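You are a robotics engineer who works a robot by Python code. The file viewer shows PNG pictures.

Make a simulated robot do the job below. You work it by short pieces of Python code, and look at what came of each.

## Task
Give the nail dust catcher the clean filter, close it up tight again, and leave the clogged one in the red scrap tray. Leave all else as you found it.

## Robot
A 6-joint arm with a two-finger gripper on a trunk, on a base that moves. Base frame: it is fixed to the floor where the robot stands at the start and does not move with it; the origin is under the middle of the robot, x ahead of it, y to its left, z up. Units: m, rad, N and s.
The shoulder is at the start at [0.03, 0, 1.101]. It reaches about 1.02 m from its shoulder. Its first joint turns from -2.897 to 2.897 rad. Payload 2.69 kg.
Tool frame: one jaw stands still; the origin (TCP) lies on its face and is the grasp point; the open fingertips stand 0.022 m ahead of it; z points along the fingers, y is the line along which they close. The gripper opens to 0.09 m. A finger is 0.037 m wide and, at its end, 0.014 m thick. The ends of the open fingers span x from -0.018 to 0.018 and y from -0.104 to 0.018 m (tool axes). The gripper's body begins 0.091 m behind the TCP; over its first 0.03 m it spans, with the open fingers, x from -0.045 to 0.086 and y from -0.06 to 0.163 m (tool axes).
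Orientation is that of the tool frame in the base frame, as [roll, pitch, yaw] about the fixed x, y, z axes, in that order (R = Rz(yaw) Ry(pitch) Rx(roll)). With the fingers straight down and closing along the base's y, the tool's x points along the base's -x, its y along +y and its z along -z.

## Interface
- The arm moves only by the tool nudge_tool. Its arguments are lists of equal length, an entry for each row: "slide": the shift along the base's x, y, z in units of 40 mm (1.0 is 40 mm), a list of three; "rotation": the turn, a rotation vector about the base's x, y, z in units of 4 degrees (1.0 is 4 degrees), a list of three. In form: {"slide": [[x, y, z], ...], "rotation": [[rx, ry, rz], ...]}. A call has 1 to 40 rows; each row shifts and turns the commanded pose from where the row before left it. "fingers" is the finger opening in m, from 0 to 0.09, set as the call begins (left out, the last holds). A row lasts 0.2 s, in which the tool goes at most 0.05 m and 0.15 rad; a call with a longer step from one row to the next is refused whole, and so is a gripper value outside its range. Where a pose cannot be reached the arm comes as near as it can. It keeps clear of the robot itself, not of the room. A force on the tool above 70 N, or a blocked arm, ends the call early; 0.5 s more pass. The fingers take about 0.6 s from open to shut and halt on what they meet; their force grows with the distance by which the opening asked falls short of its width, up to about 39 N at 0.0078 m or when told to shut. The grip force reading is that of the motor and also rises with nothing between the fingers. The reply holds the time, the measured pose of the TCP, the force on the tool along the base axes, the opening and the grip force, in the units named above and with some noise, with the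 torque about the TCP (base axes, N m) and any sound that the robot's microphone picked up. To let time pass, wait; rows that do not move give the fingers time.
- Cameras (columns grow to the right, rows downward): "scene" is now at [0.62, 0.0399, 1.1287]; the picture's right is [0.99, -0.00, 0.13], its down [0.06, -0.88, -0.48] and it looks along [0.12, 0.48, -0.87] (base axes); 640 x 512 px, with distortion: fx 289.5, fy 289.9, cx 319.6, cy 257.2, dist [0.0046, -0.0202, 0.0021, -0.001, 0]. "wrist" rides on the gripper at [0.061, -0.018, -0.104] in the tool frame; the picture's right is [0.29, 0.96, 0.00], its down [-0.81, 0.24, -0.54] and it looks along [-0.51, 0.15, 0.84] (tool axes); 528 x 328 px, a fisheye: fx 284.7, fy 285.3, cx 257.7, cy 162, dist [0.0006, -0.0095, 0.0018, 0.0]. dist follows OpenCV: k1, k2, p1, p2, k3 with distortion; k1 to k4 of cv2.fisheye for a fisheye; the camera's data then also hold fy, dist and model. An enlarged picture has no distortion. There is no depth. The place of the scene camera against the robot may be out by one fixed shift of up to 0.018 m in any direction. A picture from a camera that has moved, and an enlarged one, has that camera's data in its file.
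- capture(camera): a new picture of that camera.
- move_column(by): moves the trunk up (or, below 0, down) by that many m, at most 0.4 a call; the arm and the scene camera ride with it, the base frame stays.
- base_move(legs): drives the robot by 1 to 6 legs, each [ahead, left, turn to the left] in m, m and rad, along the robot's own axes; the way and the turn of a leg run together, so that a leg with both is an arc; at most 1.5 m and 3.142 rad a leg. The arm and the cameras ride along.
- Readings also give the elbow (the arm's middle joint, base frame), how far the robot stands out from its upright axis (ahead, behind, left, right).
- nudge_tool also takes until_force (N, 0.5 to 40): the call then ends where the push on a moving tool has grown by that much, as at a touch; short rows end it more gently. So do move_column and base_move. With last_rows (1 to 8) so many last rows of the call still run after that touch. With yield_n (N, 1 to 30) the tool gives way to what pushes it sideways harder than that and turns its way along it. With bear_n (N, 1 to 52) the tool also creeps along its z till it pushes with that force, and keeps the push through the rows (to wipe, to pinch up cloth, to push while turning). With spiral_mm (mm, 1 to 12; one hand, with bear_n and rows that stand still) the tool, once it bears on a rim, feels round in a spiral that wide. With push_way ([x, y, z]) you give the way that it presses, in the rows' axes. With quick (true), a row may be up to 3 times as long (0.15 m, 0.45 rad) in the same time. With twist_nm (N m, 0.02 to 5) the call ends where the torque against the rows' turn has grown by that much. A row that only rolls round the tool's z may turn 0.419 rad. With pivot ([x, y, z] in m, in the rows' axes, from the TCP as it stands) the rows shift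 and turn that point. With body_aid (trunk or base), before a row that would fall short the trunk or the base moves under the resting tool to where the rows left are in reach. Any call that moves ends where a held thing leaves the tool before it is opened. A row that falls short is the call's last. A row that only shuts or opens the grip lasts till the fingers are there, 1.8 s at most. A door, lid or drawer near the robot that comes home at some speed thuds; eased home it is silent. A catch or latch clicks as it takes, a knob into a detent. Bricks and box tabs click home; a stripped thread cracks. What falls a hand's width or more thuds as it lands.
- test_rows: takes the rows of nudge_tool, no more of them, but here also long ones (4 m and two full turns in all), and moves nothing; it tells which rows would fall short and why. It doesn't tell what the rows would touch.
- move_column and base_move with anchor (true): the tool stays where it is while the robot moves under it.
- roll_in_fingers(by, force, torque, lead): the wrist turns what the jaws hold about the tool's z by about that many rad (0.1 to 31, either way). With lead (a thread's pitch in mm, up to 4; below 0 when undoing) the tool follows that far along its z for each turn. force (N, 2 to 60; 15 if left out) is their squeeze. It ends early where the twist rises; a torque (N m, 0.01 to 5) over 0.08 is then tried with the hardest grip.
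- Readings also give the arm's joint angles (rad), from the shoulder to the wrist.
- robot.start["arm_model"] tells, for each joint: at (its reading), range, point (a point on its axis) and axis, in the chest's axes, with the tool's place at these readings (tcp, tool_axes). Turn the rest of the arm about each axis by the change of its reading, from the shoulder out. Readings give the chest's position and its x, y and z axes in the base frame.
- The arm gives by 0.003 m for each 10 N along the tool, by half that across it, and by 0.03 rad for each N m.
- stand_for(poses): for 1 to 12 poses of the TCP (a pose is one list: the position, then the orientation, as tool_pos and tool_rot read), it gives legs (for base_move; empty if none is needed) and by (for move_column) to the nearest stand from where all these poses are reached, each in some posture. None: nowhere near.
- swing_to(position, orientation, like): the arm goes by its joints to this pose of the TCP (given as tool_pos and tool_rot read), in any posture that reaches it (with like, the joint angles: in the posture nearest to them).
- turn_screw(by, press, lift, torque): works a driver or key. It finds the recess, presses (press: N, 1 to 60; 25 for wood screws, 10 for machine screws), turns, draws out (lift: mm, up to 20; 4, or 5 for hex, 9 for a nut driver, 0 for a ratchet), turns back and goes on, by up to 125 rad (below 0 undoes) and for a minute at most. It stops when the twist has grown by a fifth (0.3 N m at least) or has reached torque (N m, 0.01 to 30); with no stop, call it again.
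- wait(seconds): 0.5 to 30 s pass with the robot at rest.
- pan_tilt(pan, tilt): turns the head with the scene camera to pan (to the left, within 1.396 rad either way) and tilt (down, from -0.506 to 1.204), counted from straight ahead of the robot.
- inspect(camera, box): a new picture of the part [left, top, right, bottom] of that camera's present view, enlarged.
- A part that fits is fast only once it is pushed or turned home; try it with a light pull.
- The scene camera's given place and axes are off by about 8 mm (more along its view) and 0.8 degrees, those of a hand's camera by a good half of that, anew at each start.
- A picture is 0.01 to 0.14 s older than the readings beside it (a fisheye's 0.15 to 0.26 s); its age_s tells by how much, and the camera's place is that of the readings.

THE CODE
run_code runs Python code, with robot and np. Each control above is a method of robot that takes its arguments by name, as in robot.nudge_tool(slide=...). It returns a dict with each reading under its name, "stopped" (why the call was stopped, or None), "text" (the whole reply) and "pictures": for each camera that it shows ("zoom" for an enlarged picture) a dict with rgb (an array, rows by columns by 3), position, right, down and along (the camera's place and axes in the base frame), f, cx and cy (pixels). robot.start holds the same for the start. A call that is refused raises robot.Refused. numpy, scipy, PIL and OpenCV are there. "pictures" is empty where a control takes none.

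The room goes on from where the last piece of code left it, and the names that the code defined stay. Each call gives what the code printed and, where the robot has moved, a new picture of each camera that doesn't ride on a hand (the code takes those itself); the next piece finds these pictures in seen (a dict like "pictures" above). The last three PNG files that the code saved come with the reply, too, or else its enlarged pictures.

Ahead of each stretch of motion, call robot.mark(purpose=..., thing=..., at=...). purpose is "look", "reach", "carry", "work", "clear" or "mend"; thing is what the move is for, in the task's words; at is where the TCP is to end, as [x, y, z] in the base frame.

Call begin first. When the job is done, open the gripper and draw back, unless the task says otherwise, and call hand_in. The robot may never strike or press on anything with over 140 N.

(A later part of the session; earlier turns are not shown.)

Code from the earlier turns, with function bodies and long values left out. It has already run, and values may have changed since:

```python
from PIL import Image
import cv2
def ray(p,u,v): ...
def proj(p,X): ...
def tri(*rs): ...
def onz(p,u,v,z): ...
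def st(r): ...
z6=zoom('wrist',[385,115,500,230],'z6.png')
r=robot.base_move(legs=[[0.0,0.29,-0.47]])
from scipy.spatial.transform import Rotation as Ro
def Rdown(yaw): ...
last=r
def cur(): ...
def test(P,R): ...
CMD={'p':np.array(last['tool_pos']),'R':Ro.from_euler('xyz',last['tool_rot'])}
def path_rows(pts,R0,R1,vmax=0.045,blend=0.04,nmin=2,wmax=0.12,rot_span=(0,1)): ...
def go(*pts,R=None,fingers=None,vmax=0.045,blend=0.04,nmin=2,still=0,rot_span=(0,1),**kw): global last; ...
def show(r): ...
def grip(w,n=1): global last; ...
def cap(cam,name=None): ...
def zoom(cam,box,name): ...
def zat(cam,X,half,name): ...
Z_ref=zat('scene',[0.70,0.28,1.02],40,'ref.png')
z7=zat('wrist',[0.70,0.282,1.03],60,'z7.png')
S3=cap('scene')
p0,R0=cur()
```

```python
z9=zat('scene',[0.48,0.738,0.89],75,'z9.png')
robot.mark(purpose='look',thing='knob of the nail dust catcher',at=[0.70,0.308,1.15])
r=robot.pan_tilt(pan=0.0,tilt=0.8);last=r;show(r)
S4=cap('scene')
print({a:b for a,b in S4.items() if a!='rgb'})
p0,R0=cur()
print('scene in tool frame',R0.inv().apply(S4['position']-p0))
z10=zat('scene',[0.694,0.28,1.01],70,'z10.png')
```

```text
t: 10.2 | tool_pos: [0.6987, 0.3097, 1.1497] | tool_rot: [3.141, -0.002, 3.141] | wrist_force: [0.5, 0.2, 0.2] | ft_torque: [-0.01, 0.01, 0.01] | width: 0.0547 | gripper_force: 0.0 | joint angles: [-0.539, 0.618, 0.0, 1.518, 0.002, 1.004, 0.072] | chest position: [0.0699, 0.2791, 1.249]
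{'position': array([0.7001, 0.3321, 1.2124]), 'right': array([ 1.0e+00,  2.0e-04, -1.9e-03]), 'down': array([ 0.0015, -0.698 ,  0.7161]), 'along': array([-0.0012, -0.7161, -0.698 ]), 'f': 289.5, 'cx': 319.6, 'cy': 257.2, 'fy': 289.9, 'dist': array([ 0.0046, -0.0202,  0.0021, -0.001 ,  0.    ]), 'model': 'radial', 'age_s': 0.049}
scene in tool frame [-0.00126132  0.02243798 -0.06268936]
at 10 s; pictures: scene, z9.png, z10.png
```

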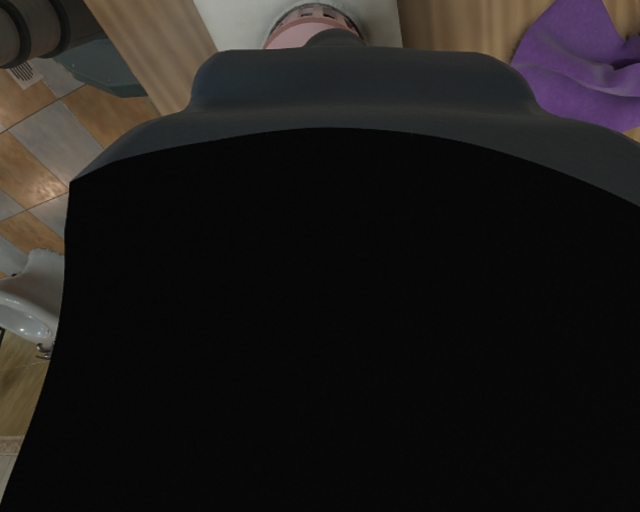

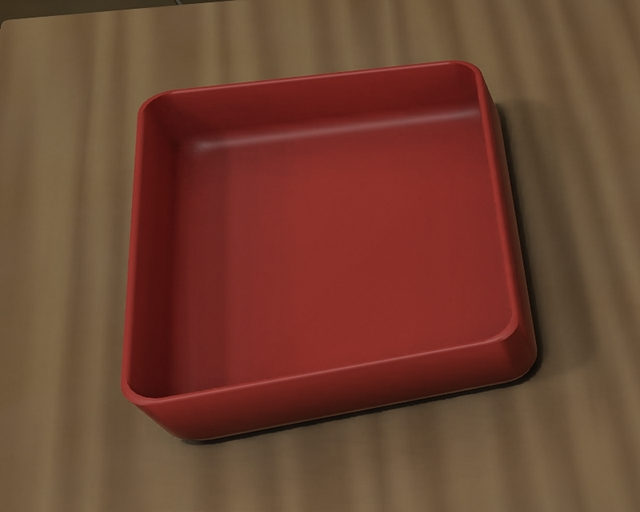

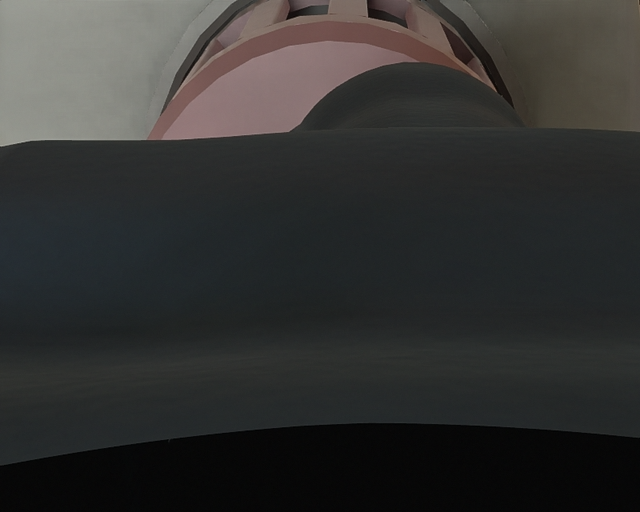

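```python
robot.mark(purpose='look',thing='knob of the nail dust catcher',at=[0.70,0.308,1.15])
r=robot.pan_tilt(pan=0.0,tilt=0.33);last=r;show(r)
S4=cap('scene')
print({a:b for a,b in S4.items() if a!='rgb'})
p0,R0=cur()
print('scene in tool frame',R0.inv().apply(S4['position']-p0))
z10=zat('scene',[0.694,0.28,1.01],70,'z10.png')
```

```text
t: 11.6 | tool_pos: [0.6987, 0.3097, 1.1497] | tool_rot: [3.141, -0.002, 3.141] | wrist_force: [0.0, 0.4, 0.3] | ft_torque: [-0.03, 0.0, 0.01] | width: 0.0547 | gripper_force: 0.1 | joint angles: [-0.539, 0.618, 0.0, 1.518, 0.002, 1.004, 0.072] | chest position: [0.0699, 0.2791, 1.249]
{'position': array([0.7   , 0.3849, 1.1928]), 'right': array([ 1.0e+00,  1.0e-04, -1.9e-03]), 'down': array([ 8.000e-04, -9.464e-01,  3.230e-01]), 'along': array([-0.0018, -0.323 , -0.9464]), 'f': 289.5, 'cx': 319.6, 'cy': 257.2, 'fy': 289.9, 'dist': array([ 0.0046, -0.0202,  0.0021, -0.001 ,  0.    ]), 'model': 'radial', 'age_s': 0.025}
scene in tool frame [-0.00116923  0.07522629 -0.04305785]
at 12 s; pictures: scene, z10.png
```

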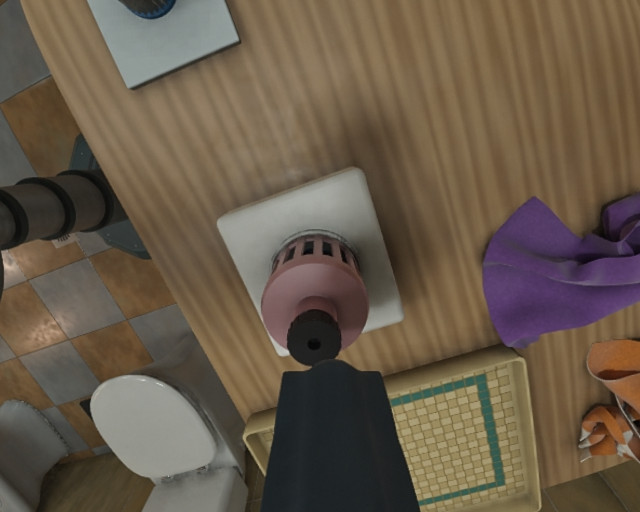

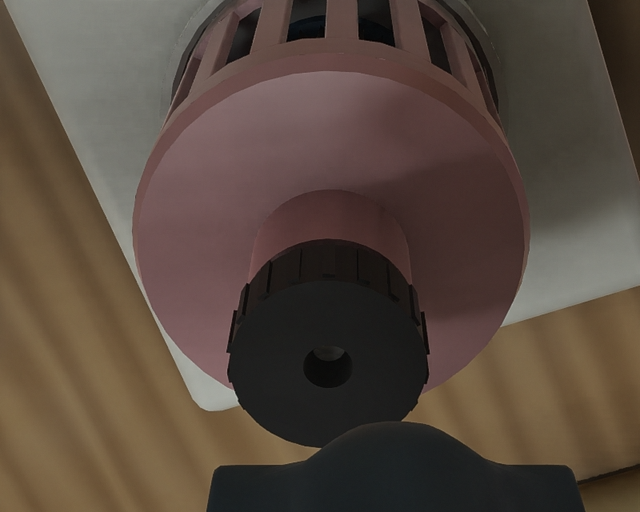

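```python
print('knob',tri(ray(z7,269,279),ray(z10,327.5,366.5)))
CMD['p']=np.array([0.6986,0.3096,1.1499])
LOG=[]
def snap(tag):
    d=dict(tag=tag,p=np.array(last['tool_pos']),R=Ro.from_euler('xyz',last['tool_rot']),cmd=CMD['p'].copy(),S=cap('scene'),W=cap('wrist'),w=last['width']);LOG.append(d);return d
snap('hi')
robot.mark(purpose='reach',thing='knob of the nail dust catcher',at=[0.694,0.305,1.085])
go([0.694,0.305,1.085])
snap('mid')
cap('wrist','w1.png')
z11=zat('wrist',[0.694,0.28,1.05],80,'z11.png')
z12=zat('scene',[0.694,0.28,1.02],90,'z12.png')
```

```text
knob (array([0.6954, 0.2792, 1.0438]), [0.0011, 0.0011])
t: 12.4 | tool_pos: [0.6945, 0.3035, 1.0845] | tool_rot: [3.14, -0.004, 3.141] | wrist_force: [-0.9, 0.1, 0.9] | ft_torque: [0.04, -0.01, 0.05] | width: 0.0547 | gripper_force: 0.1 | joint angles: [-0.529, 0.686, 0.0, 1.59, 0.002, 0.864, 0.061] | joints allow a turn about the tool's z of: [2.793, -2.967] | chest position: [0.0702, 0.279, 1.249]
at 12 s; pictures: scene, w1.png, z11.png, z12.png
```

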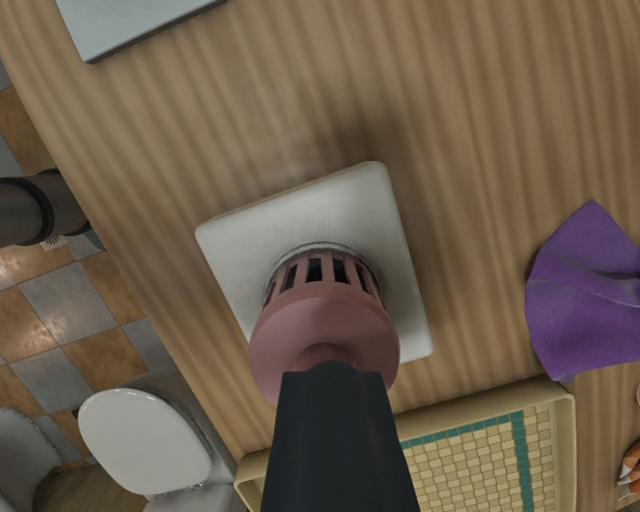

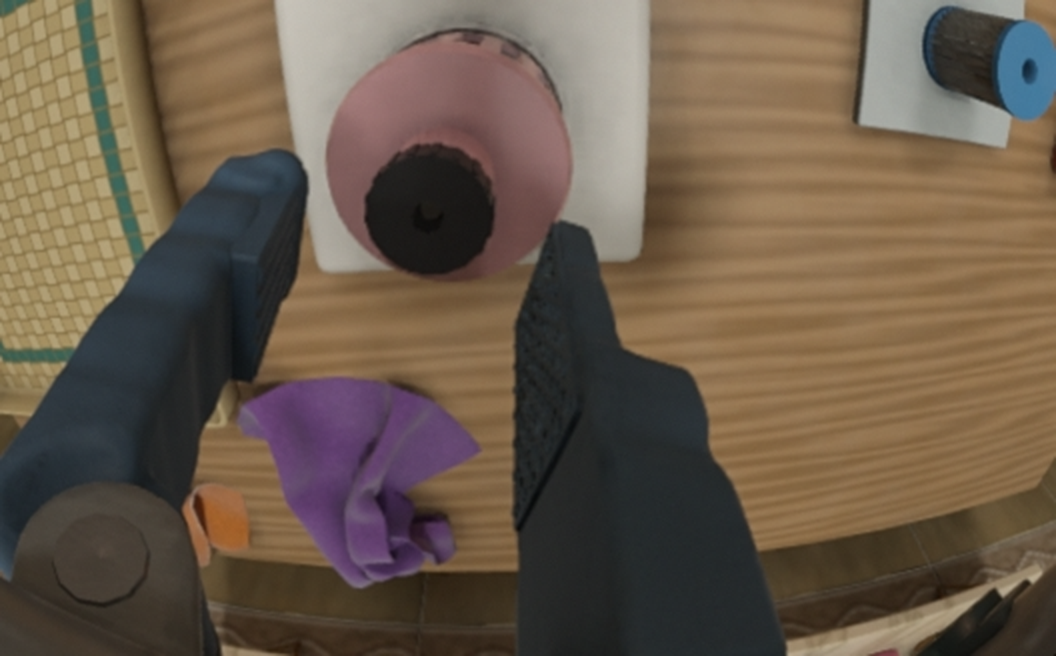

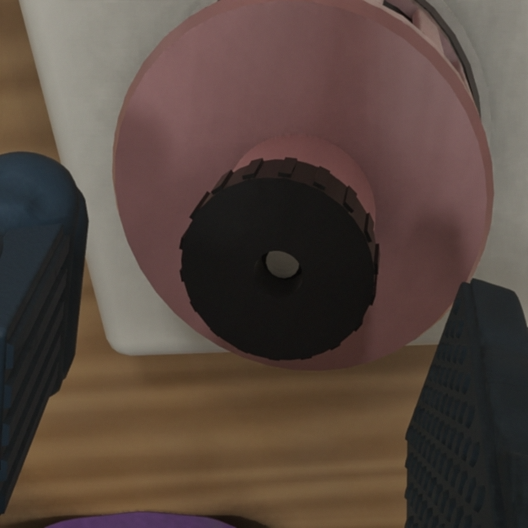

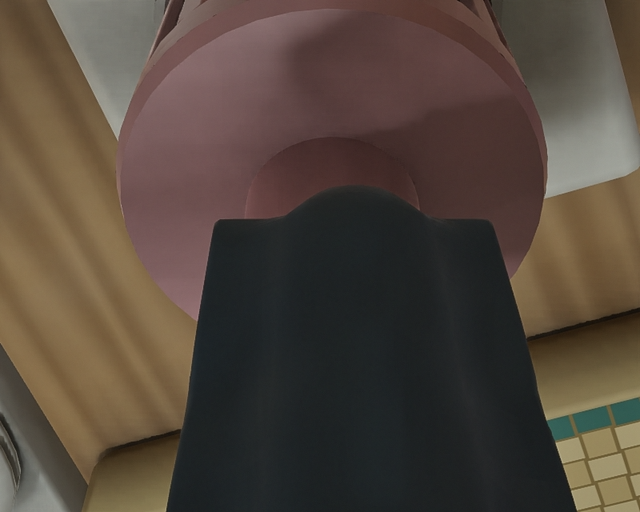

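```python
print('knob W',tri(ray(z7,269,279),ray(z11,278,273)))
print('stud W',tri(ray(z7,271.5,272.5),ray(z11,282.5,262)))
# heights along front of the side view Z_ref
def onvert(p,u,v,xy):
    o,d=ray(p,u,v);t=((np.array(xy)-o[:2])@d[:2])/(d[:2]@d[:2]);return (o+t*d).round(4)
for zk in (1.046,):
    C=onz(Z_ref,318,141,zk);print(C)
    h=(Z_ref['position']-C)[:2];h/=np.linalg.norm(h)
    print('knob r',np.linalg.norm(onz(Z_ref,214,141,zk)-onz(Z_ref,420,141,zk))/2,'hole',np.linalg.norm(onz(Z_ref,292,141,zk)-onz(Z_ref,344,141,zk))/2)
    for nm,uv,rr in [('knob top front',(319,212),0.0172),('knob bottom',(323,266),0.0172),('collar bottom',(324,277),0.016),('neck base',(335,354),0.016),('cover top',(338,468),0.0385),('chamfer',(339,493),0.0408)]:
        print(nm,onvert(Z_ref,*uv,C[:2]+h*rr))
p0,R0=cur()
def toolray(p,u,v):
    o,d=ray(p,u,v);p0,R0=cur();return R0.inv().apply(o-p0),R0.inv().apply(d)
Wm=LOG[-1]['W']
for nm,uv in [('tip',(557/2,222/2)),('far corner',(517/2,322/2)),('far base',(517/2,527/2)),('near base',(581/2,405/2)),('near mid',(566/2,300/2))]:
    o,d=toolray(Wm,*uv);print(nm,(o+d*(0-o[1])/d[1]).round(4),(o+d*(0.022-o[2])/d[2]).round(4))
for nm,uv in [('tip',(356,185)),('L',(215,221)),('R',(491,221))]:
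    o,d=toolray(z12,*uv);print(nm,(o+d*(0.004-o[1])/d[1]).round(4),(o+d*(0.018-o[1])/d[1]).round(4))
zf=zoom('wrist',[230,100,380,280],'zf.png')
zg=zoom('wrist',[50,60,190,210],'zg.png')
def bright(p,name,g=0.55): Image.fromarray((255*(p['rgb']/255.)**g).astype(np.uint8)).save(name)
bright(zf,'zf.png');bright(zg,'zg.png');bright(z11,'z11.png')
```

```text
knob W (array([0.6945, 0.2789, 1.0433]), [0.0007, 0.0007])
stud W (array([0.6948, 0.2789, 1.0369]), [0.0005, 0.0005])
[0.702  0.2803 1.046 ]
knob r 0.017092176572923643 hole 0.004332435804486891
knob top front [0.6964 0.264  1.0468]
knob bottom [0.6959 0.2641 1.0344]
collar bottom [0.6961 0.2653 1.0305]
neck base [0.6963 0.2653 1.0107]
cover top [0.6887 0.2439 1.0063]
chamfer [0.6877 0.2418 1.0021]
tip [ 0.0252  0.     -0.0048] [0.0153 0.0052 0.022 ]
far corner [-0.0003  0.     -0.0008] [-0.0141  0.0043  0.022 ]
far base [-0.0008  0.     -0.0538] [-0.0965  0.0293  0.022 ]
near base [ 0.0238  0.     -0.0547] [-0.0359  0.0303  0.022 ]
near mid [ 0.0239  0.     -0.0315] [-0.0042  0.0143  0.022 ]
tip [-0.0045  0.004   0.047 ] [-0.0035  0.018   0.0293]
L [0.0133 0.004  0.0402] [0.0108 0.018  0.0238]
R [-0.0209  0.004   0.0402] [-0.0167  0.018   0.0238]
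at 12 s; pictures: zf.png, zg.png, z11.png
```

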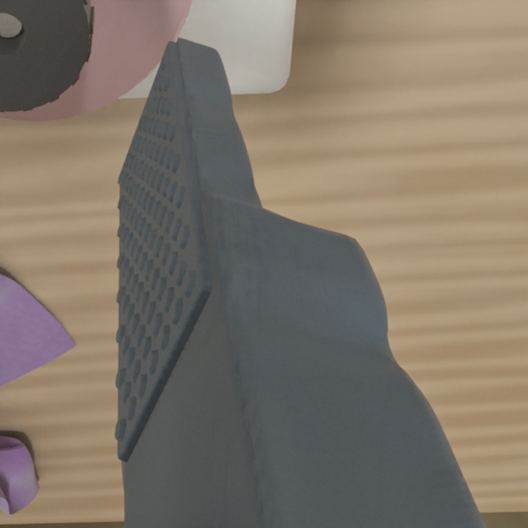

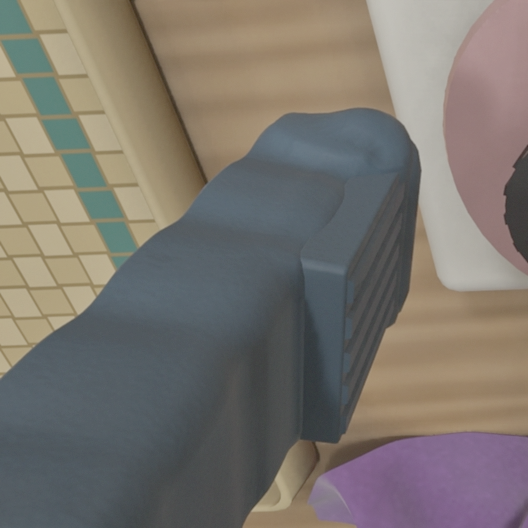

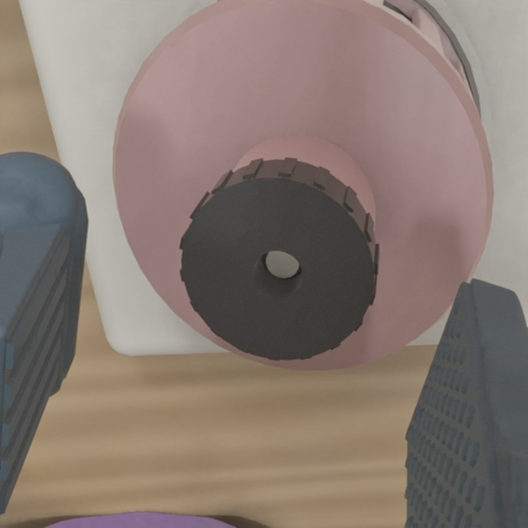

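```python
def atx(p,uv,x):
    o,d=toolray(p,*uv);return (o+d*(x-o[0])/d[0]).round(4)
for nm,uv,x in [('pad near base',(346,270),0.012),('pad far base',(340,440),-0.012),('pad near tip',(405,172),0.012),('pad far tip',(396,322),-0.012),('bulb inner',(420,160),0.01),('bulb tip',(370,108),0.012),('bulb far',(408,290),-0.012)]:
    print(nm,[atx(zg,uv,x*k) for k in (0.8,1,1.3)])
print('open 0.09')
for nm,uv,x in [('pad far base',(143/2,370/2),-0.012),('pad near tip',(140/2,178/2),0.012),('bulb inner',(148/2,165/2),0.01),('bulb tip',(125/2,139/2),0.012)]:
    print(nm,[atx(Wm,uv,x*k) for k in (0.8,1,1.3)])
print('pivot',[atx(Wm,(50,279),x) for x in (0.015,0.02,0.025,0.03)])
```

```text
pad near base [array([ 0.0096, -0.0506, -0.0187]), array([ 0.012 , -0.0492, -0.0226]), array([ 0.0156, -0.047 , -0.0285])]
pad far base [array([-0.0096, -0.0469, -0.0281]), array([-0.012 , -0.0479, -0.0256]), array([-0.0156, -0.0493, -0.0218])]
pad near tip [array([ 0.0096, -0.0549,  0.0152]), array([ 0.012 , -0.0532,  0.0098]), array([ 0.0156, -0.0507,  0.0016])]
pad far tip [array([-0.0096, -0.0499,  0.0009]), array([-0.012 , -0.051 ,  0.0044]), array([-0.0156, -0.0526,  0.0097])]
bulb inner [array([ 0.008 , -0.0557,  0.0256]), array([ 0.01  , -0.0543,  0.0208]), array([ 0.013 , -0.0522,  0.0136])]
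bulb tip [array([ 0.0096, -0.0694,  0.0393]), array([ 0.012 , -0.067 ,  0.0328]), array([ 0.0156, -0.0635,  0.0229])]
bulb far [array([-0.0096, -0.0515,  0.0112]), array([-0.012 , -0.0526,  0.0151]), array([-0.0156, -0.0542,  0.0209])]
open 0.09
pad far base [array([-0.0096, -0.0678, -0.0338]), array([-0.012 , -0.0694, -0.0315]), array([-0.0156, -0.0719, -0.028 ])]
pad near tip [array([ 0.0096, -0.0907,  0.0027]), array([ 0.012 , -0.0874, -0.0022]), array([ 0.0156, -0.0824, -0.0095])]
bulb inner [array([ 0.008 , -0.0958,  0.0139]), array([ 0.01  , -0.0929,  0.0095]), array([ 0.013 , -0.0886,  0.003 ])]
bulb tip [array([ 0.0096, -0.1103,  0.0236]), array([ 0.012 , -0.1061,  0.0177]), array([ 0.0156, -0.0998,  0.0089])]
pivot [array([ 0.015 , -0.0431, -0.0823]), array([ 0.02  , -0.0405, -0.0846]), array([ 0.025 , -0.038 , -0.0868]), array([ 0.03  , -0.0354, -0.089 ])]
at 12 s; pictures: none, as the robot has not moved
```

```python
o,d=toolray(z12,333,150);print('neck x',(o+d*(0.078-o[2])/d[2]).round(4))
robot.mark(purpose='reach',thing='knob of the nail dust catcher',at=[0.6925,0.294,1.052])
go([0.692,0.3005,1.052],vmax=0.02)
snap('low')
cap('wrist','w1.png')
z13=zat('wrist',[0.694,0.28,1.045],90,'z11.png');bright(z13,'z11.png')
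z14=zat('scene',[0.694,0.28,0.98],100,'z12.png')
```

```text
neck x [-0.0021 -0.0131  0.078 ]
t: 13.2 | tool_pos: [0.6926, 0.2998, 1.0532] | tool_rot: [3.14, -0.002, 3.141] | wrist_force: [0.5, 0.7, -0.3] | ft_torque: [0.03, 0.01, 0.03] | width: 0.0547 | gripper_force: 0.1 | joint angles: [-0.524, 0.731, 0.0, 1.609, 0.002, 0.801, 0.054] | joints allow a turn about the tool's z of: [2.967, -2.967] | chest position: [0.07, 0.279, 1.249]
at 13 s; pictures: scene, w1.png, z11.png, z12.png
```

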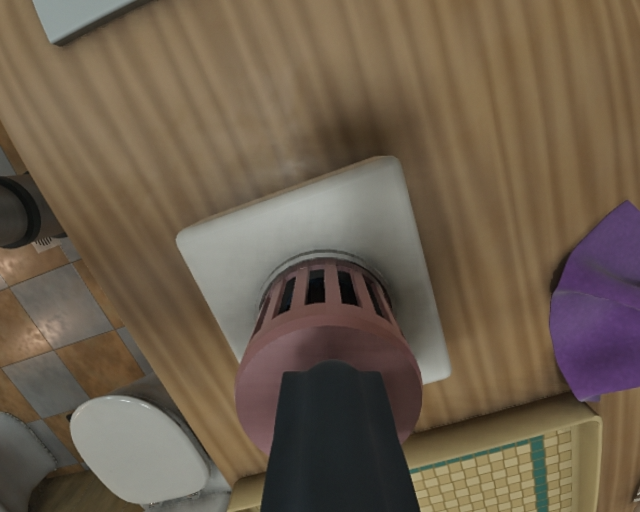

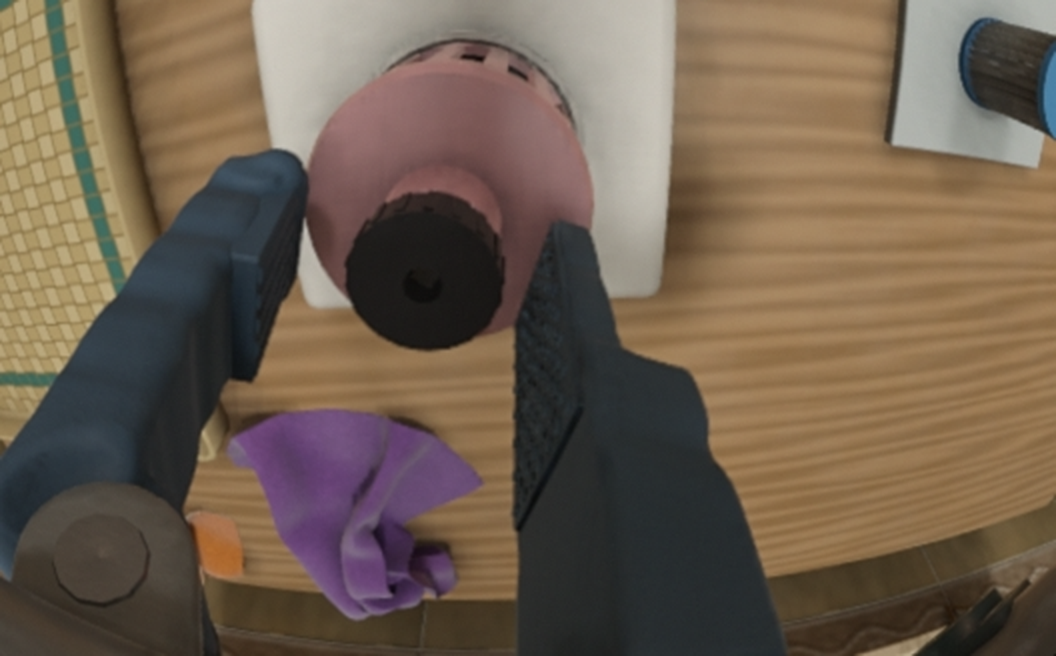

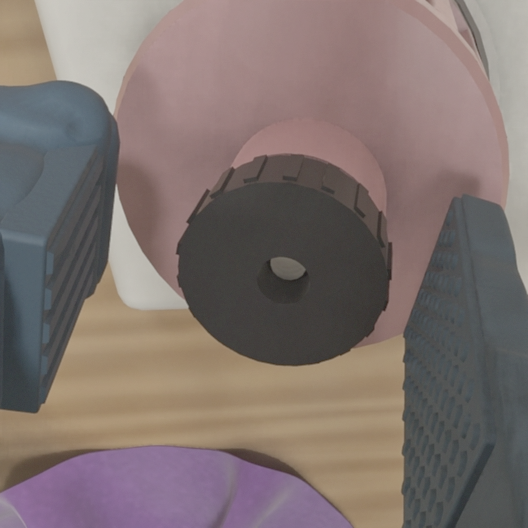

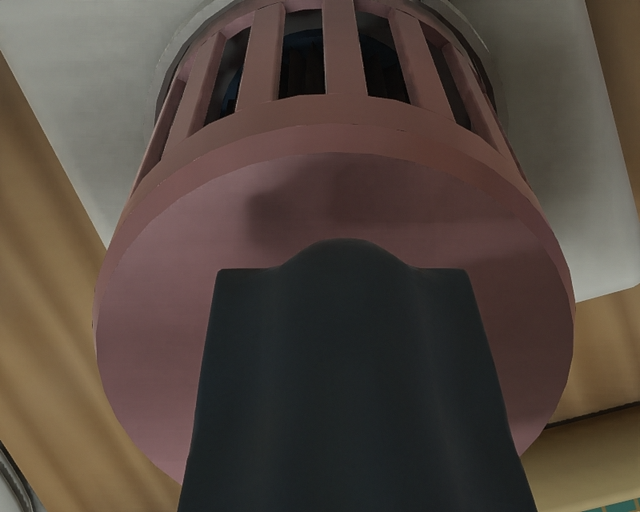

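```python
print('knob W',tri(ray(z7,269,279),ray(z11,278,273),ray(z13,283,279.5)))
robot.mark(purpose='reach',thing='knob of the nail dust catcher',at=[0.6925,0.292,1.052])
go([0.6922,0.2925,1.051],fingers=0.045,vmax=0.0012,until_force=2.0,still=3)
snap('touch')
z13b=zat('wrist',[0.694,0.28,1.045],90,'z11.png');bright(z13b,'z11.png')
```

```text
knob W (array([0.693 , 0.2794, 1.0481]), [0.0005, 0.001, 0.0005])
t: 15.9 | tool_pos: [0.693, 0.2931, 1.0517] | tool_rot: [3.14, -0.004, 3.141] | wrist_force: [-0.8, -0.5, 0.5] | mean force: [-0.01, -0.05, -0.02] | ft_torque: [-0.06, -0.06, -0.02] | width: 0.0448 | gripper_force: 0.0 | joint angles: [-0.511, 0.731, 0.0, 1.611, 0.002, 0.799, 0.042] | joints allow a turn about the tool's z of: [2.967, -2.967] | chest position: [0.07, 0.279, 1.249]
at 16 s; pictures: scene, z11.png
```

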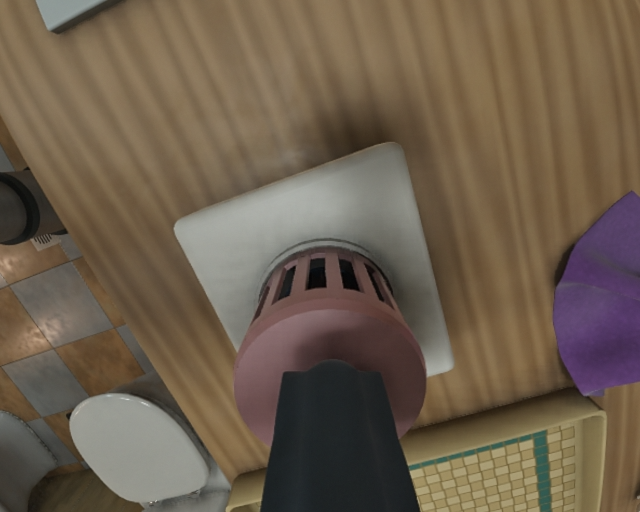

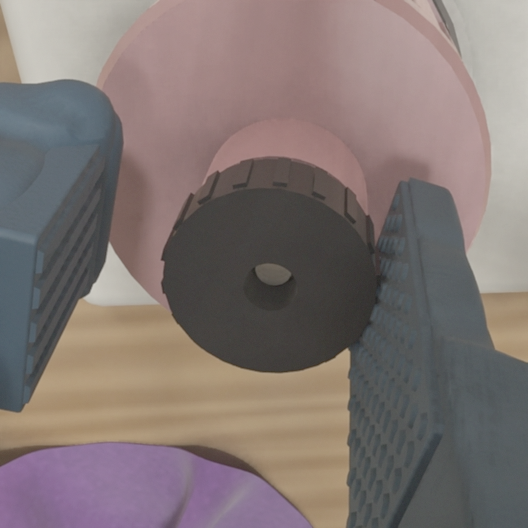

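```python
robot.mark(purpose='reach',thing='knob of the nail dust catcher',at=[0.6925,0.292,1.0525])
go([0.6922,0.292,1.0525],fingers=0.031,still=4)
snap('grip')
z13c=zat('wrist',[0.694,0.28,1.045],90,'z11.png');bright(z13c,'z11.png')
```

```text
t: 17.7 | tool_pos: [0.6922, 0.2914, 1.0523] | tool_rot: [3.141, 0.003, 3.14] | wrist_force: [-1.0, -2.3, 0.4] | mean force: [-0.78, -2.17, -0.13] | ft_torque: [0.01, 0.03, -0.06] | width: 0.0319 | gripper_force: 3.7 | joint angles: [-0.51, 0.728, 0.0, 1.614, 0.0, 0.792, 0.044] | joints allow a turn about the tool's z of: [2.967, -2.967] | chest position: [0.07, 0.2786, 1.249]
at 18 s; pictures: scene, z11.png
```

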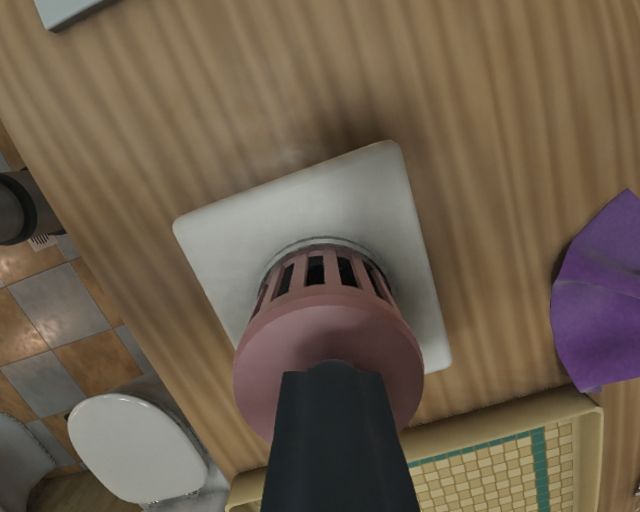

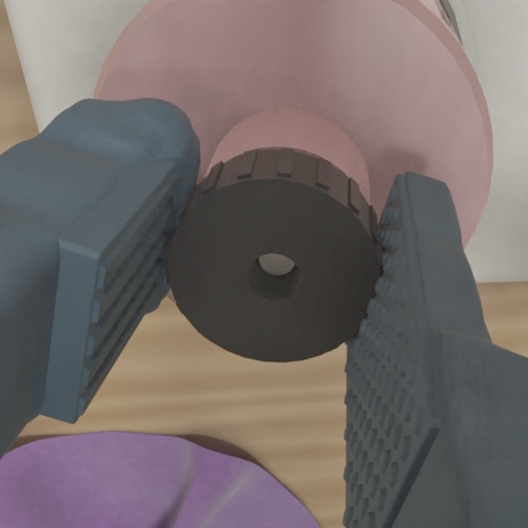

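```python
P_nut=np.array([0.6922,0.2914,1.0523])
robot.mark(purpose='work',thing='knob of the nail dust catcher',at=[0.692,0.2914,1.053])
r=robot.roll_in_fingers(by=-3.0,force=25,torque=0.8,lead=-1.0);last=r;show(r)
snap('roll1')
z15=zat('wrist',[0.694,0.28,1.045],90,'z11.png');bright(z15,'z11.png')
```

```text
t: 45.2 | tool_pos: [0.6788, 0.2658, 1.0526] | tool_rot: [-3.135, 0.009, -0.51] | wrist_force: [-2.6, 0.8, -0.4] | ft_torque: [0.01, -0.03, 0.0] | width: 0.0323 | gripper_force: 39.0 | joint angles: [-0.464, 0.709, 0.0, 1.658, 0.014, 0.777, -2.642] | chest position: [0.0697, 0.2788, 1.249] | fingers rolled: -2.688 | strokes: 6 | stopped: the arm has no room for the strokes
at 45 s; pictures: scene, z11.png
```

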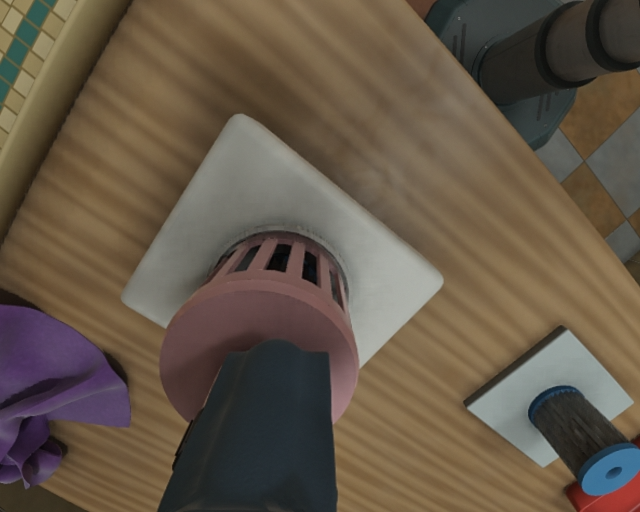

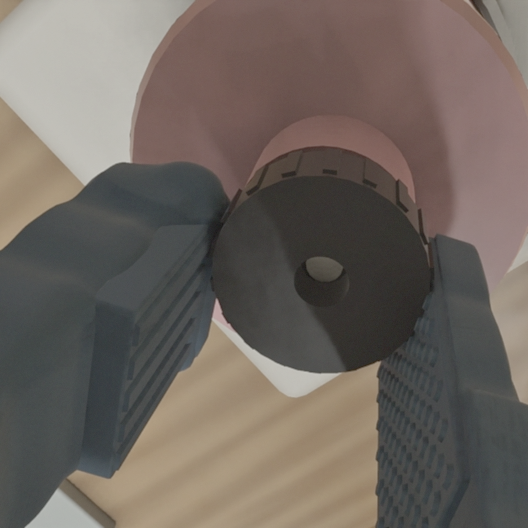

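```python
print(r['text'])
S5=cap('scene');print({a:b for a,b in S5.items() if a!='rgb'})
p0,R0=cur()
print('scene in tool frame',R0.inv().apply(S5['position']-p0),R0.inv().apply(S5['along']),R0.inv().apply(S5['right']))
W5=cap('wrist','w1.png')
print('wrist in tool frame',R0.inv().apply(W5['position']-p0),R0.inv().apply(W5['along']))
Sg=LOG[-2]['S']
print('box corners now',[onz(S5,*uv,0.925) for uv in [(238,114),(443,281),(122,298)]])
print('box corners before',[onz(Sg,*uv,0.925) for uv in [(173,223),(398,141),(451,366)]])
print('knob now',onz(z15,322,281,1.046),'before',onz(z13c,274,276,1.046))
print('in tool',R0.inv().apply(onz(z15,322,281,1.046)-p0))
print('grip centre',p0+R0.apply([0,-0.016,0]))
cap('scene','s1.png')
```

```text
t: 45.2
tool_pos: [0.6788, 0.2658, 1.0526]
tool_rot: [-3.135, 0.009, -0.51]
wrist_force: [-2.6, 0.8, -0.4]
ft_torque: [0.01, -0.03, 0.0]
width: 0.0323
gripper_force: 39.0
joint angles: [-0.464, 0.709, 0.0, 1.658, 0.014, 0.777, -2.642]
elbow: [0.3879, 0.266, 1.5338]
trunk travel left (down, up): [-0.319, 0.221]
robot x, y, heading: [0.066, 0.2757, -0.461]
stands out: [0.643, 0.27, 0.324, 0.27]
chest position: [0.0697, 0.2788, 1.249]
chest axes: [[0.893, -0.45, -0.003], [0.45, 0.8931, -0.0012], [0.0033, -0.0002, 1.0]]
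head pan, tilt: [0.0, 0.33]
fingers rolled: -2.688
strokes: 6
stopped: the arm has no room for the strokes
{'position': array([0.6435, 0.2002, 1.0945]), 'right': array([-0.8717,  0.4899,  0.0082]), 'down': array([0.4647, 0.8213, 0.3309]), 'along': array([ 0.1554,  0.2922, -0.9436]), 'f': 289.5, 'cx': 319.6, 'cy': 257.2, 'fy': 289.9, 'dist': array([ 0.0046, -0.0202,  0.0021, -0.001 ,  0.    ]), 'model': 'radial', 'age_s': 0.045}
scene in tool frame [ 0.0008394   0.07420679 -0.04239939] [ 0.00147167 -0.32465055  0.94578582] [-9.99962723e-01 -2.00811315e-03  8.12831754e-04]
wrist in tool frame [ 0.0615856  -0.0198257  -0.10232993] [-0.51438721  0.15419071  0.84356544]
box corners now [array([0.6696, 0.1615, 0.925 ]), array([0.6104, 0.3057, 0.925 ]), array([0.7965, 0.2138, 0.925 ])]
box corners before [array([0.6054, 0.33  , 0.925 ]), array([0.7363, 0.3755, 0.925 ]), array([0.7872, 0.2258, 0.925 ])]
knob now [0.6933 0.2734 1.046 ] before [0.6946 0.2799 1.046 ]
in tool [ 0.00900369 -0.01366815  0.00660948]
grip centre [0.68661149 0.27976315 1.05270548]
at 45 s; pictures: w1.png, s1.png
```

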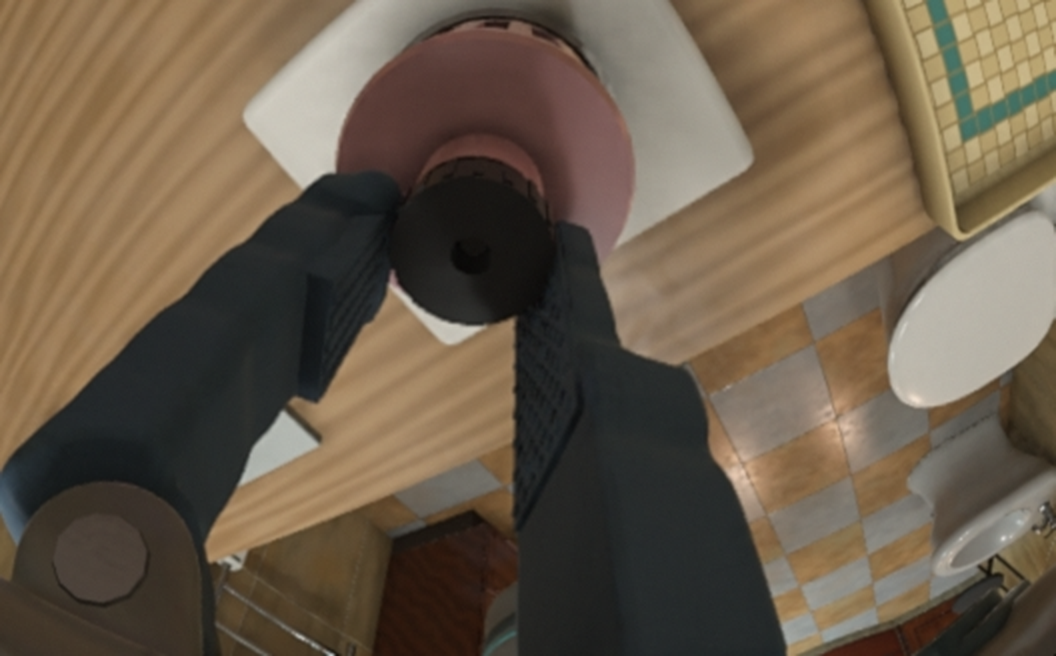

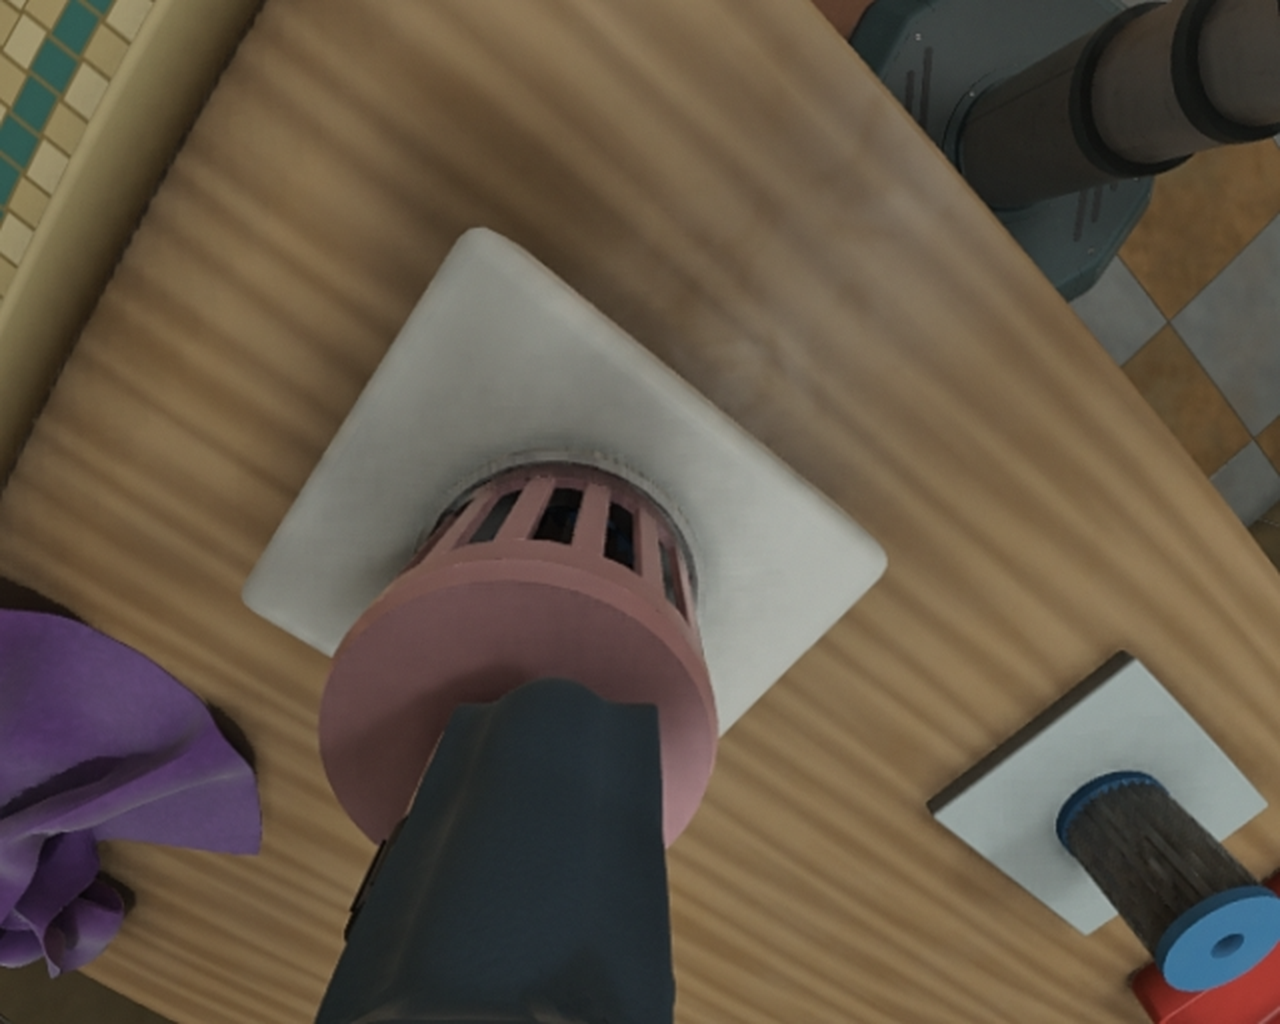

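```python
def ang(a,b): return round(float(np.degrees(np.arctan2(b[1]-a[1],b[0]-a[0]))%90),1)
pc=[onz(S5,u/2,v/2,0.882) for u,v in [(936,810),(1133,658),(1266,803),(1088,933)]]
print(pc,[ang(pc[i],pc[(i+1)%4]) for i in range(4)])
e=[onz(S5,u/2,v/2,0.873) for u,v in [(815,0),(1279,549)]];print('edge',ang(*e))
bc=[onz(W5,u/2,v/2,0.925) for u,v in [(355,0),(252,101),(252,130),(300,188),(658,0),(745,138),(745,170),(620,246)]]
print(bc,[ang(bc[i],bc[i+1]) for i in (0,2,4,6)])
Wl=LOG[2]['W']
bc=[onz(Wl,u/2,v/2,0.925) for u,v in [(254,20),(271,148),(675,5),(661,280),(640,298),(612,298)]]
print(bc,[ang(bc[i],bc[i+1]) for i in (0,2,4)])
a=zoom('wrist',[216,108,256,148],'a.png');bright(a,'a.png',0.45)
for kw in (dict(),):
    try: print(robot.test_rows(slide=[[0,0,0]]*18,rotation=[[0,0,-0.3/np.radians(4)]]*18,pivot=list(R0.apply([0,-0.016,0])))['text'])
    except Exception as ex: print(ex)
```

```text
[array([0.6281, 0.4657, 0.882 ]), array([0.5239, 0.4287, 0.882 ]), array([0.4792, 0.5535, 0.882 ]), array([0.584 , 0.5934, 0.882 ])] [19.5, 19.7, 20.8, 19.1]
edge 20.4
[array([0.7589, 0.3147, 0.925 ]), array([0.733 , 0.3716, 0.925 ]), array([0.7208, 0.3764, 0.925 ]), array([0.6886, 0.3639, 0.925 ]), array([0.7324, 0.1995, 0.925 ]), array([0.6697, 0.1697, 0.925 ]), array([0.6551, 0.1707, 0.925 ]), array([0.6289, 0.2314, 0.925 ])] [24.5, 21.2, 25.4, 23.3]
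[array([0.6609, 0.1792, 0.925 ]), array([0.7153, 0.1968, 0.925 ]), array([0.6113, 0.3423, 0.925 ]), array([0.7285, 0.3832, 0.925 ]), array([0.7405, 0.3773, 0.925 ]), array([0.7445, 0.3643, 0.925 ])] [17.9, 19.2, 17.1]
every row is in reach
at 45 s; pictures: scene, a.png
```

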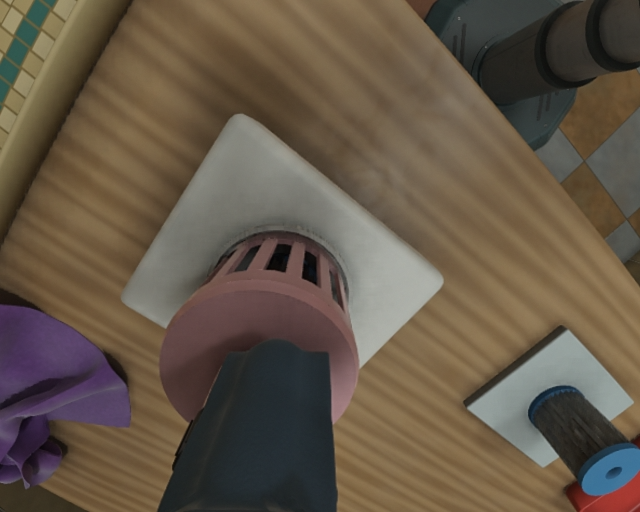

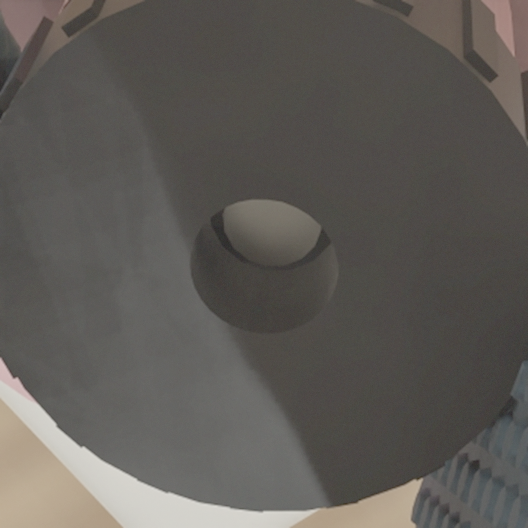

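```python
for d in LOG:
    R=d['R'];print(d['tag'],'W',R.inv().apply(d['W']['position']-d['p']).round(4),'S',R.inv().apply(d['S']['position']-d['p']).round(4),'S-W',R.inv().apply(d['S']['position']-d['W']['position']).round(4),'p-cmd',(d['p']-d['cmd']).round(4),'Wtool-cmd',(d['W']['position']-R.apply([0.061,-0.018,-0.104])-d['cmd']).round(4))
    M=np.stack([R.inv().apply(d['W'][k]) for k in('right','down','along')],1);print('   ',Ro.from_matrix(M).as_rotvec().round(4))
```

```text
hi W [ 0.0592 -0.0177 -0.1038] S [-0.0012  0.0752 -0.0431] S-W [-0.0604  0.0929  0.0607] p-cmd [ 0.0001  0.0001 -0.0002] Wtool-cmd [ 0.0019  0.0004 -0.0004]
    [-0.4878 -0.3611  1.2423]
mid W [ 0.0614 -0.0191 -0.103 ] S [ 0.0006  0.0752 -0.0432] S-W [-0.0608  0.0942  0.0598] p-cmd [ 0.0005 -0.0015 -0.0005] Wtool-cmd [ 0.0001 -0.0026 -0.0015]
    [-0.4876 -0.3613  1.2409]
low W [ 0.0611 -0.0176 -0.1025] S [ 0.      0.0752 -0.0426] S-W [-0.0611  0.0927  0.0599] p-cmd [ 0.0006 -0.0007  0.0012] Wtool-cmd [ 0.0005 -0.0003 -0.0003]
    [-0.4864 -0.3603  1.2413]
touch W [ 0.0615 -0.0189 -0.1041] S [ 0.0007  0.0744 -0.0429] S-W [-0.0608  0.0932  0.0612] p-cmd [0.0008 0.0006 0.0007] Wtool-cmd [ 0.0003 -0.0003  0.0008]
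    [-0.4864 -0.362   1.2411]
grip W [ 0.0613 -0.018  -0.1033] S [-0.0004  0.075  -0.0436] S-W [-0.0617  0.0931  0.0597] p-cmd [ 0.     -0.0006 -0.0002] Wtool-cmd [-0.0003 -0.0006 -0.0009]
    [-0.4874 -0.3613  1.243 ]
roll1 W [ 0.0616 -0.0198 -0.1023] S [ 0.0008  0.0742 -0.0424] S-W [-0.0607  0.094   0.0599] p-cmd [-0.0134 -0.0262  0.0001] Wtool-cmd [-0.012  -0.0249 -0.0016]
    [-0.4869 -0.3619  1.2444]
at 45 s; pictures: none, as the robot has not moved
```

```python
from scipy.optimize import least_squares
from scipy.ndimage import map_coordinates,gaussian_filter
WC=np.array([0.061,-0.0185,-0.1033]);WR=Ro.from_rotvec([-0.4871,-0.3613,1.242]).as_matrix()
def intool(p):
    q=dict(p);q['position']=WC;q['right'],q['down'],q['along']=WR.T;return q
def circ(c,r,n=120,a0=0,a1=2*np.pi):
    t=np.linspace(a0,a1,n,endpoint=False);return np.array(c)+r*np.stack([np.cos(t),np.sin(t),0*t],1)
def fitc(p,c0,rads,freez=False,freer=False,search=(10,5,3),draw=None,thr=0.002):
    im=(p['rgb']/255.)**0.5;im=np.stack([gaussian_filter(im[...,k],1.0) for k in range(3)],2);H,W=im.shape[:2]
    c=np.array(c0,float);rads=np.array(rads,float)
    for sr in search:
        E=[]
        for i,r in enumerate(rads):
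            a=proj(p,circ(c,r));b=proj(p,circ(c,r*1.01));n=(b-a);n/=np.linalg.norm(n,axis=1)[:,None]
            s=np.arange(-sr,sr+.01,0.25)
            for j in range(len(a)):
                q=a[j]+s[:,None]*n[j]
                if q.min()<2 or q[:,0].max()>W-3 or q[:,1].max()>H-3: continue
                v=np.stack([map_coordinates(im[...,k],[q[:,1],q[:,0]],order=1) for k in range(3)],1)
                g=np.linalg.norm(np.gradient(gaussian_filter(v,(2,0)),0.25,axis=0),axis=1);k=g.argmax()
                if 0<k<len(s)-1 and g[k]>thr: E.append((i,q[k]))
        D=np.array([ray(p,*e[1])[1] for e in E]);I=np.array([e[0] for e in E]);o=np.array(p['position'])
        def res(x):
            z=x[2] if freez else c0[2];rr=x[3:] if freer else rads
            X=o+D*((z-o[2])/D[:,2])[:,None];return (np.linalg.norm(X[:,:2]-x[:2],axis=1)-rr[I])*1000
        sol=least_squares(res,np.r_[c,rads],loss='cauchy',f_scale=0.03*sr,x_scale=0.001);c=sol.x[:3].copy()
        if not freez:c[2]=c0[2]
        if freer:rads=sol.x[3:]
    if draw:
        o=np.ascontiguousarray((255*(p['rgb']/255.)**0.55).astype(np.uint8))
        for r in rads:
            for u,v in proj(p,circ(c,r,60)): cv2.circle(o,(int(round(u)),int(round(v))),1,(0,255,0),-1)
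        Image.fromarray(o).save(draw)
    return c.round(5),rads.round(5),int((abs(sol.fun)<0.15).sum())
for nm,zz,uv,tz in [('hi',z7,(269,279),1.15),('mid',z11,(278,273),1.085),('low',z13,(283,279.5),1.052),('touch',z13b,(270,287),1.051),('grip',z13c,(274,276),1.0525),('now',z15,(322,281),1.0525)]:
    q=intool(zz);c0=onz(q,*uv,tz-1.046)
    f1=fitc(q,c0,[0.017,0.0042],freer=True,search=(4,3,2))
    f2=fitc(q,c0,[0.017,0.0042],freez=True,search=(4,3,2),draw='f_%s.png'%nm)
    print(nm,f1,f2,round(tz-f2[0][2],4))
```

```text
hi (array([ 0.00627, -0.03128,  0.104  ]), array([0.01746, 0.0044 ]), 158) (array([ 0.00772, -0.03095,  0.0983 ]), array([0.017 , 0.0042]), 156) 1.0517
mid (array([-1.000e-05, -2.468e-02,  3.900e-02]), array([0.01746, 0.00446]), 158) (array([ 0.00158, -0.02451,  0.03522]), array([0.017 , 0.0042]), 131) 1.0498
low (array([-0.00206, -0.02089,  0.006  ]), array([0.01751, 0.00445]), 186) (array([-0.00023, -0.02081,  0.00278]), array([0.017 , 0.0042]), 177) 1.0492
touch (array([-0.00314, -0.01305,  0.005  ]), array([0.01757, 0.00446]), 192) (array([-0.00106, -0.01324,  0.00146]), array([0.017 , 0.0042]), 204) 1.0495
grip (array([-0.003  , -0.01198,  0.0065 ]), array([0.01757, 0.00448]), 189) (array([-0.0009 , -0.01223,  0.00287]), array([0.017 , 0.0042]), 173) 1.0496
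now (array([ 0.00777, -0.01222,  0.0065 ]), array([0.01775, 0.00455]), 202) (array([ 0.01012, -0.01261,  0.00157]), array([0.017 , 0.0042]), 163) 1.0509
at 45 s; pictures: f_touch.png, f_grip.png, f_now.png
```

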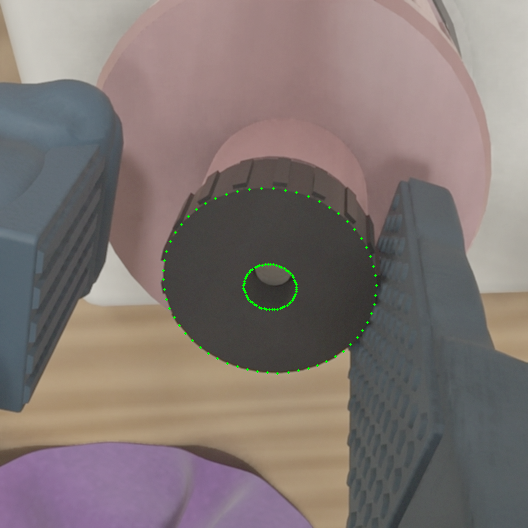

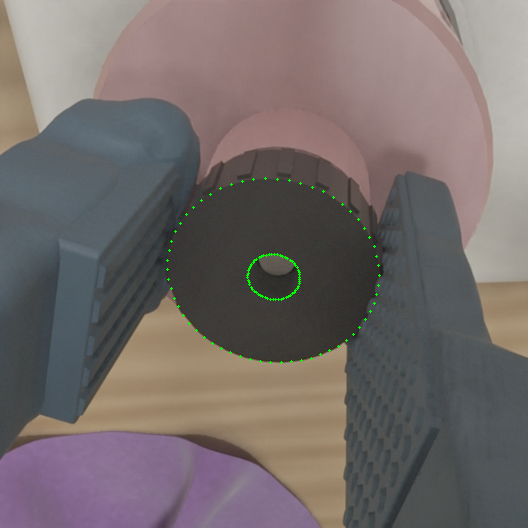

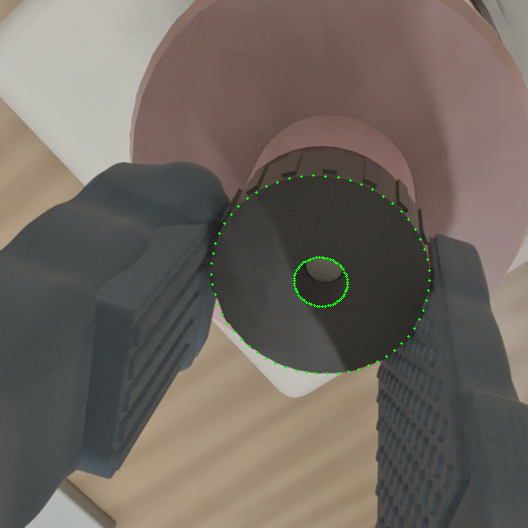

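```python
q=intool(zf)
for yy in (0.005,0.0055,0.006):
    out=[]
    for uv in [(171,42),(121,178),(121,459),(207,289)]:
        o,d=ray(q,*uv);out.append((o+d*(yy-o[1])/d[1]).round(4))
    print(out)
def knob(z0=0.006,xy=(0,-0.012),draw='k.png'):
    W=intool(cap('wrist'));u,v=proj(W,[*xy,z0])[0]
    zz=intool(zoom('wrist',[u-70,v-70,u+70,v+70],draw))
    g=zz['rgb'].astype(float).mean(2);best=None
    gm=np.hypot(*np.gradient(gaussian_filter(np.sqrt(g),2)))
    for dx in np.arange(-0.008,0.0081,0.0005):
        for dy in np.arange(-0.008,0.0081,0.0005):
            a=proj(zz,circ([xy[0]+dx,xy[1]+dy,z0],0.0175,60));s=np.sqrt(map_coordinates(gm,[a[:,1],a[:,0]],order=1)).sum()
            a=proj(zz,circ([xy[0]+dx,xy[1]+dy,z0],0.0045,60));s+=np.sqrt(map_coordinates(gm,[a[:,1],a[:,0]],order=1)).sum()
            if best is None or s>best[0]:best=(s,[xy[0]+dx,xy[1]+dy,z0])
    f=fitc(zz,best[1],[0.0175,0.00447],freez=True,search=(6,4,3,2),draw=draw)
    return f[0],f[2],zz
print(knob(0.005,(0.008,-0.012))[:2])
print(fitc(intool(z13c),[-0.003,-0.012,0.0065],[0.0175,0.00447],freez=True,search=(3,2)))
```

```text
[array([0.0148, 0.005 , 0.0211]), array([-0.0159,  0.005 ,  0.0222]), array([-0.0163,  0.005 , -0.0429]), array([ 0.0144,  0.005 , -0.0444])]
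[array([0.0138, 0.0055, 0.0238]), array([-0.0175,  0.0055,  0.0249]), array([-0.018 ,  0.0055, -0.0416]), array([ 0.0134,  0.0055, -0.0431])]
[array([0.0128, 0.006 , 0.0264]), array([-0.0192,  0.006 ,  0.0276]), array([-0.0196,  0.006 , -0.0403]), array([ 0.0124,  0.006 , -0.0419])]
(array([ 0.00862, -0.01232,  0.00476]), 225)
(array([-0.00276, -0.012  ,  0.00608]), array([0.0175 , 0.00447]), 201)
at 45 s; pictures: k.png
```

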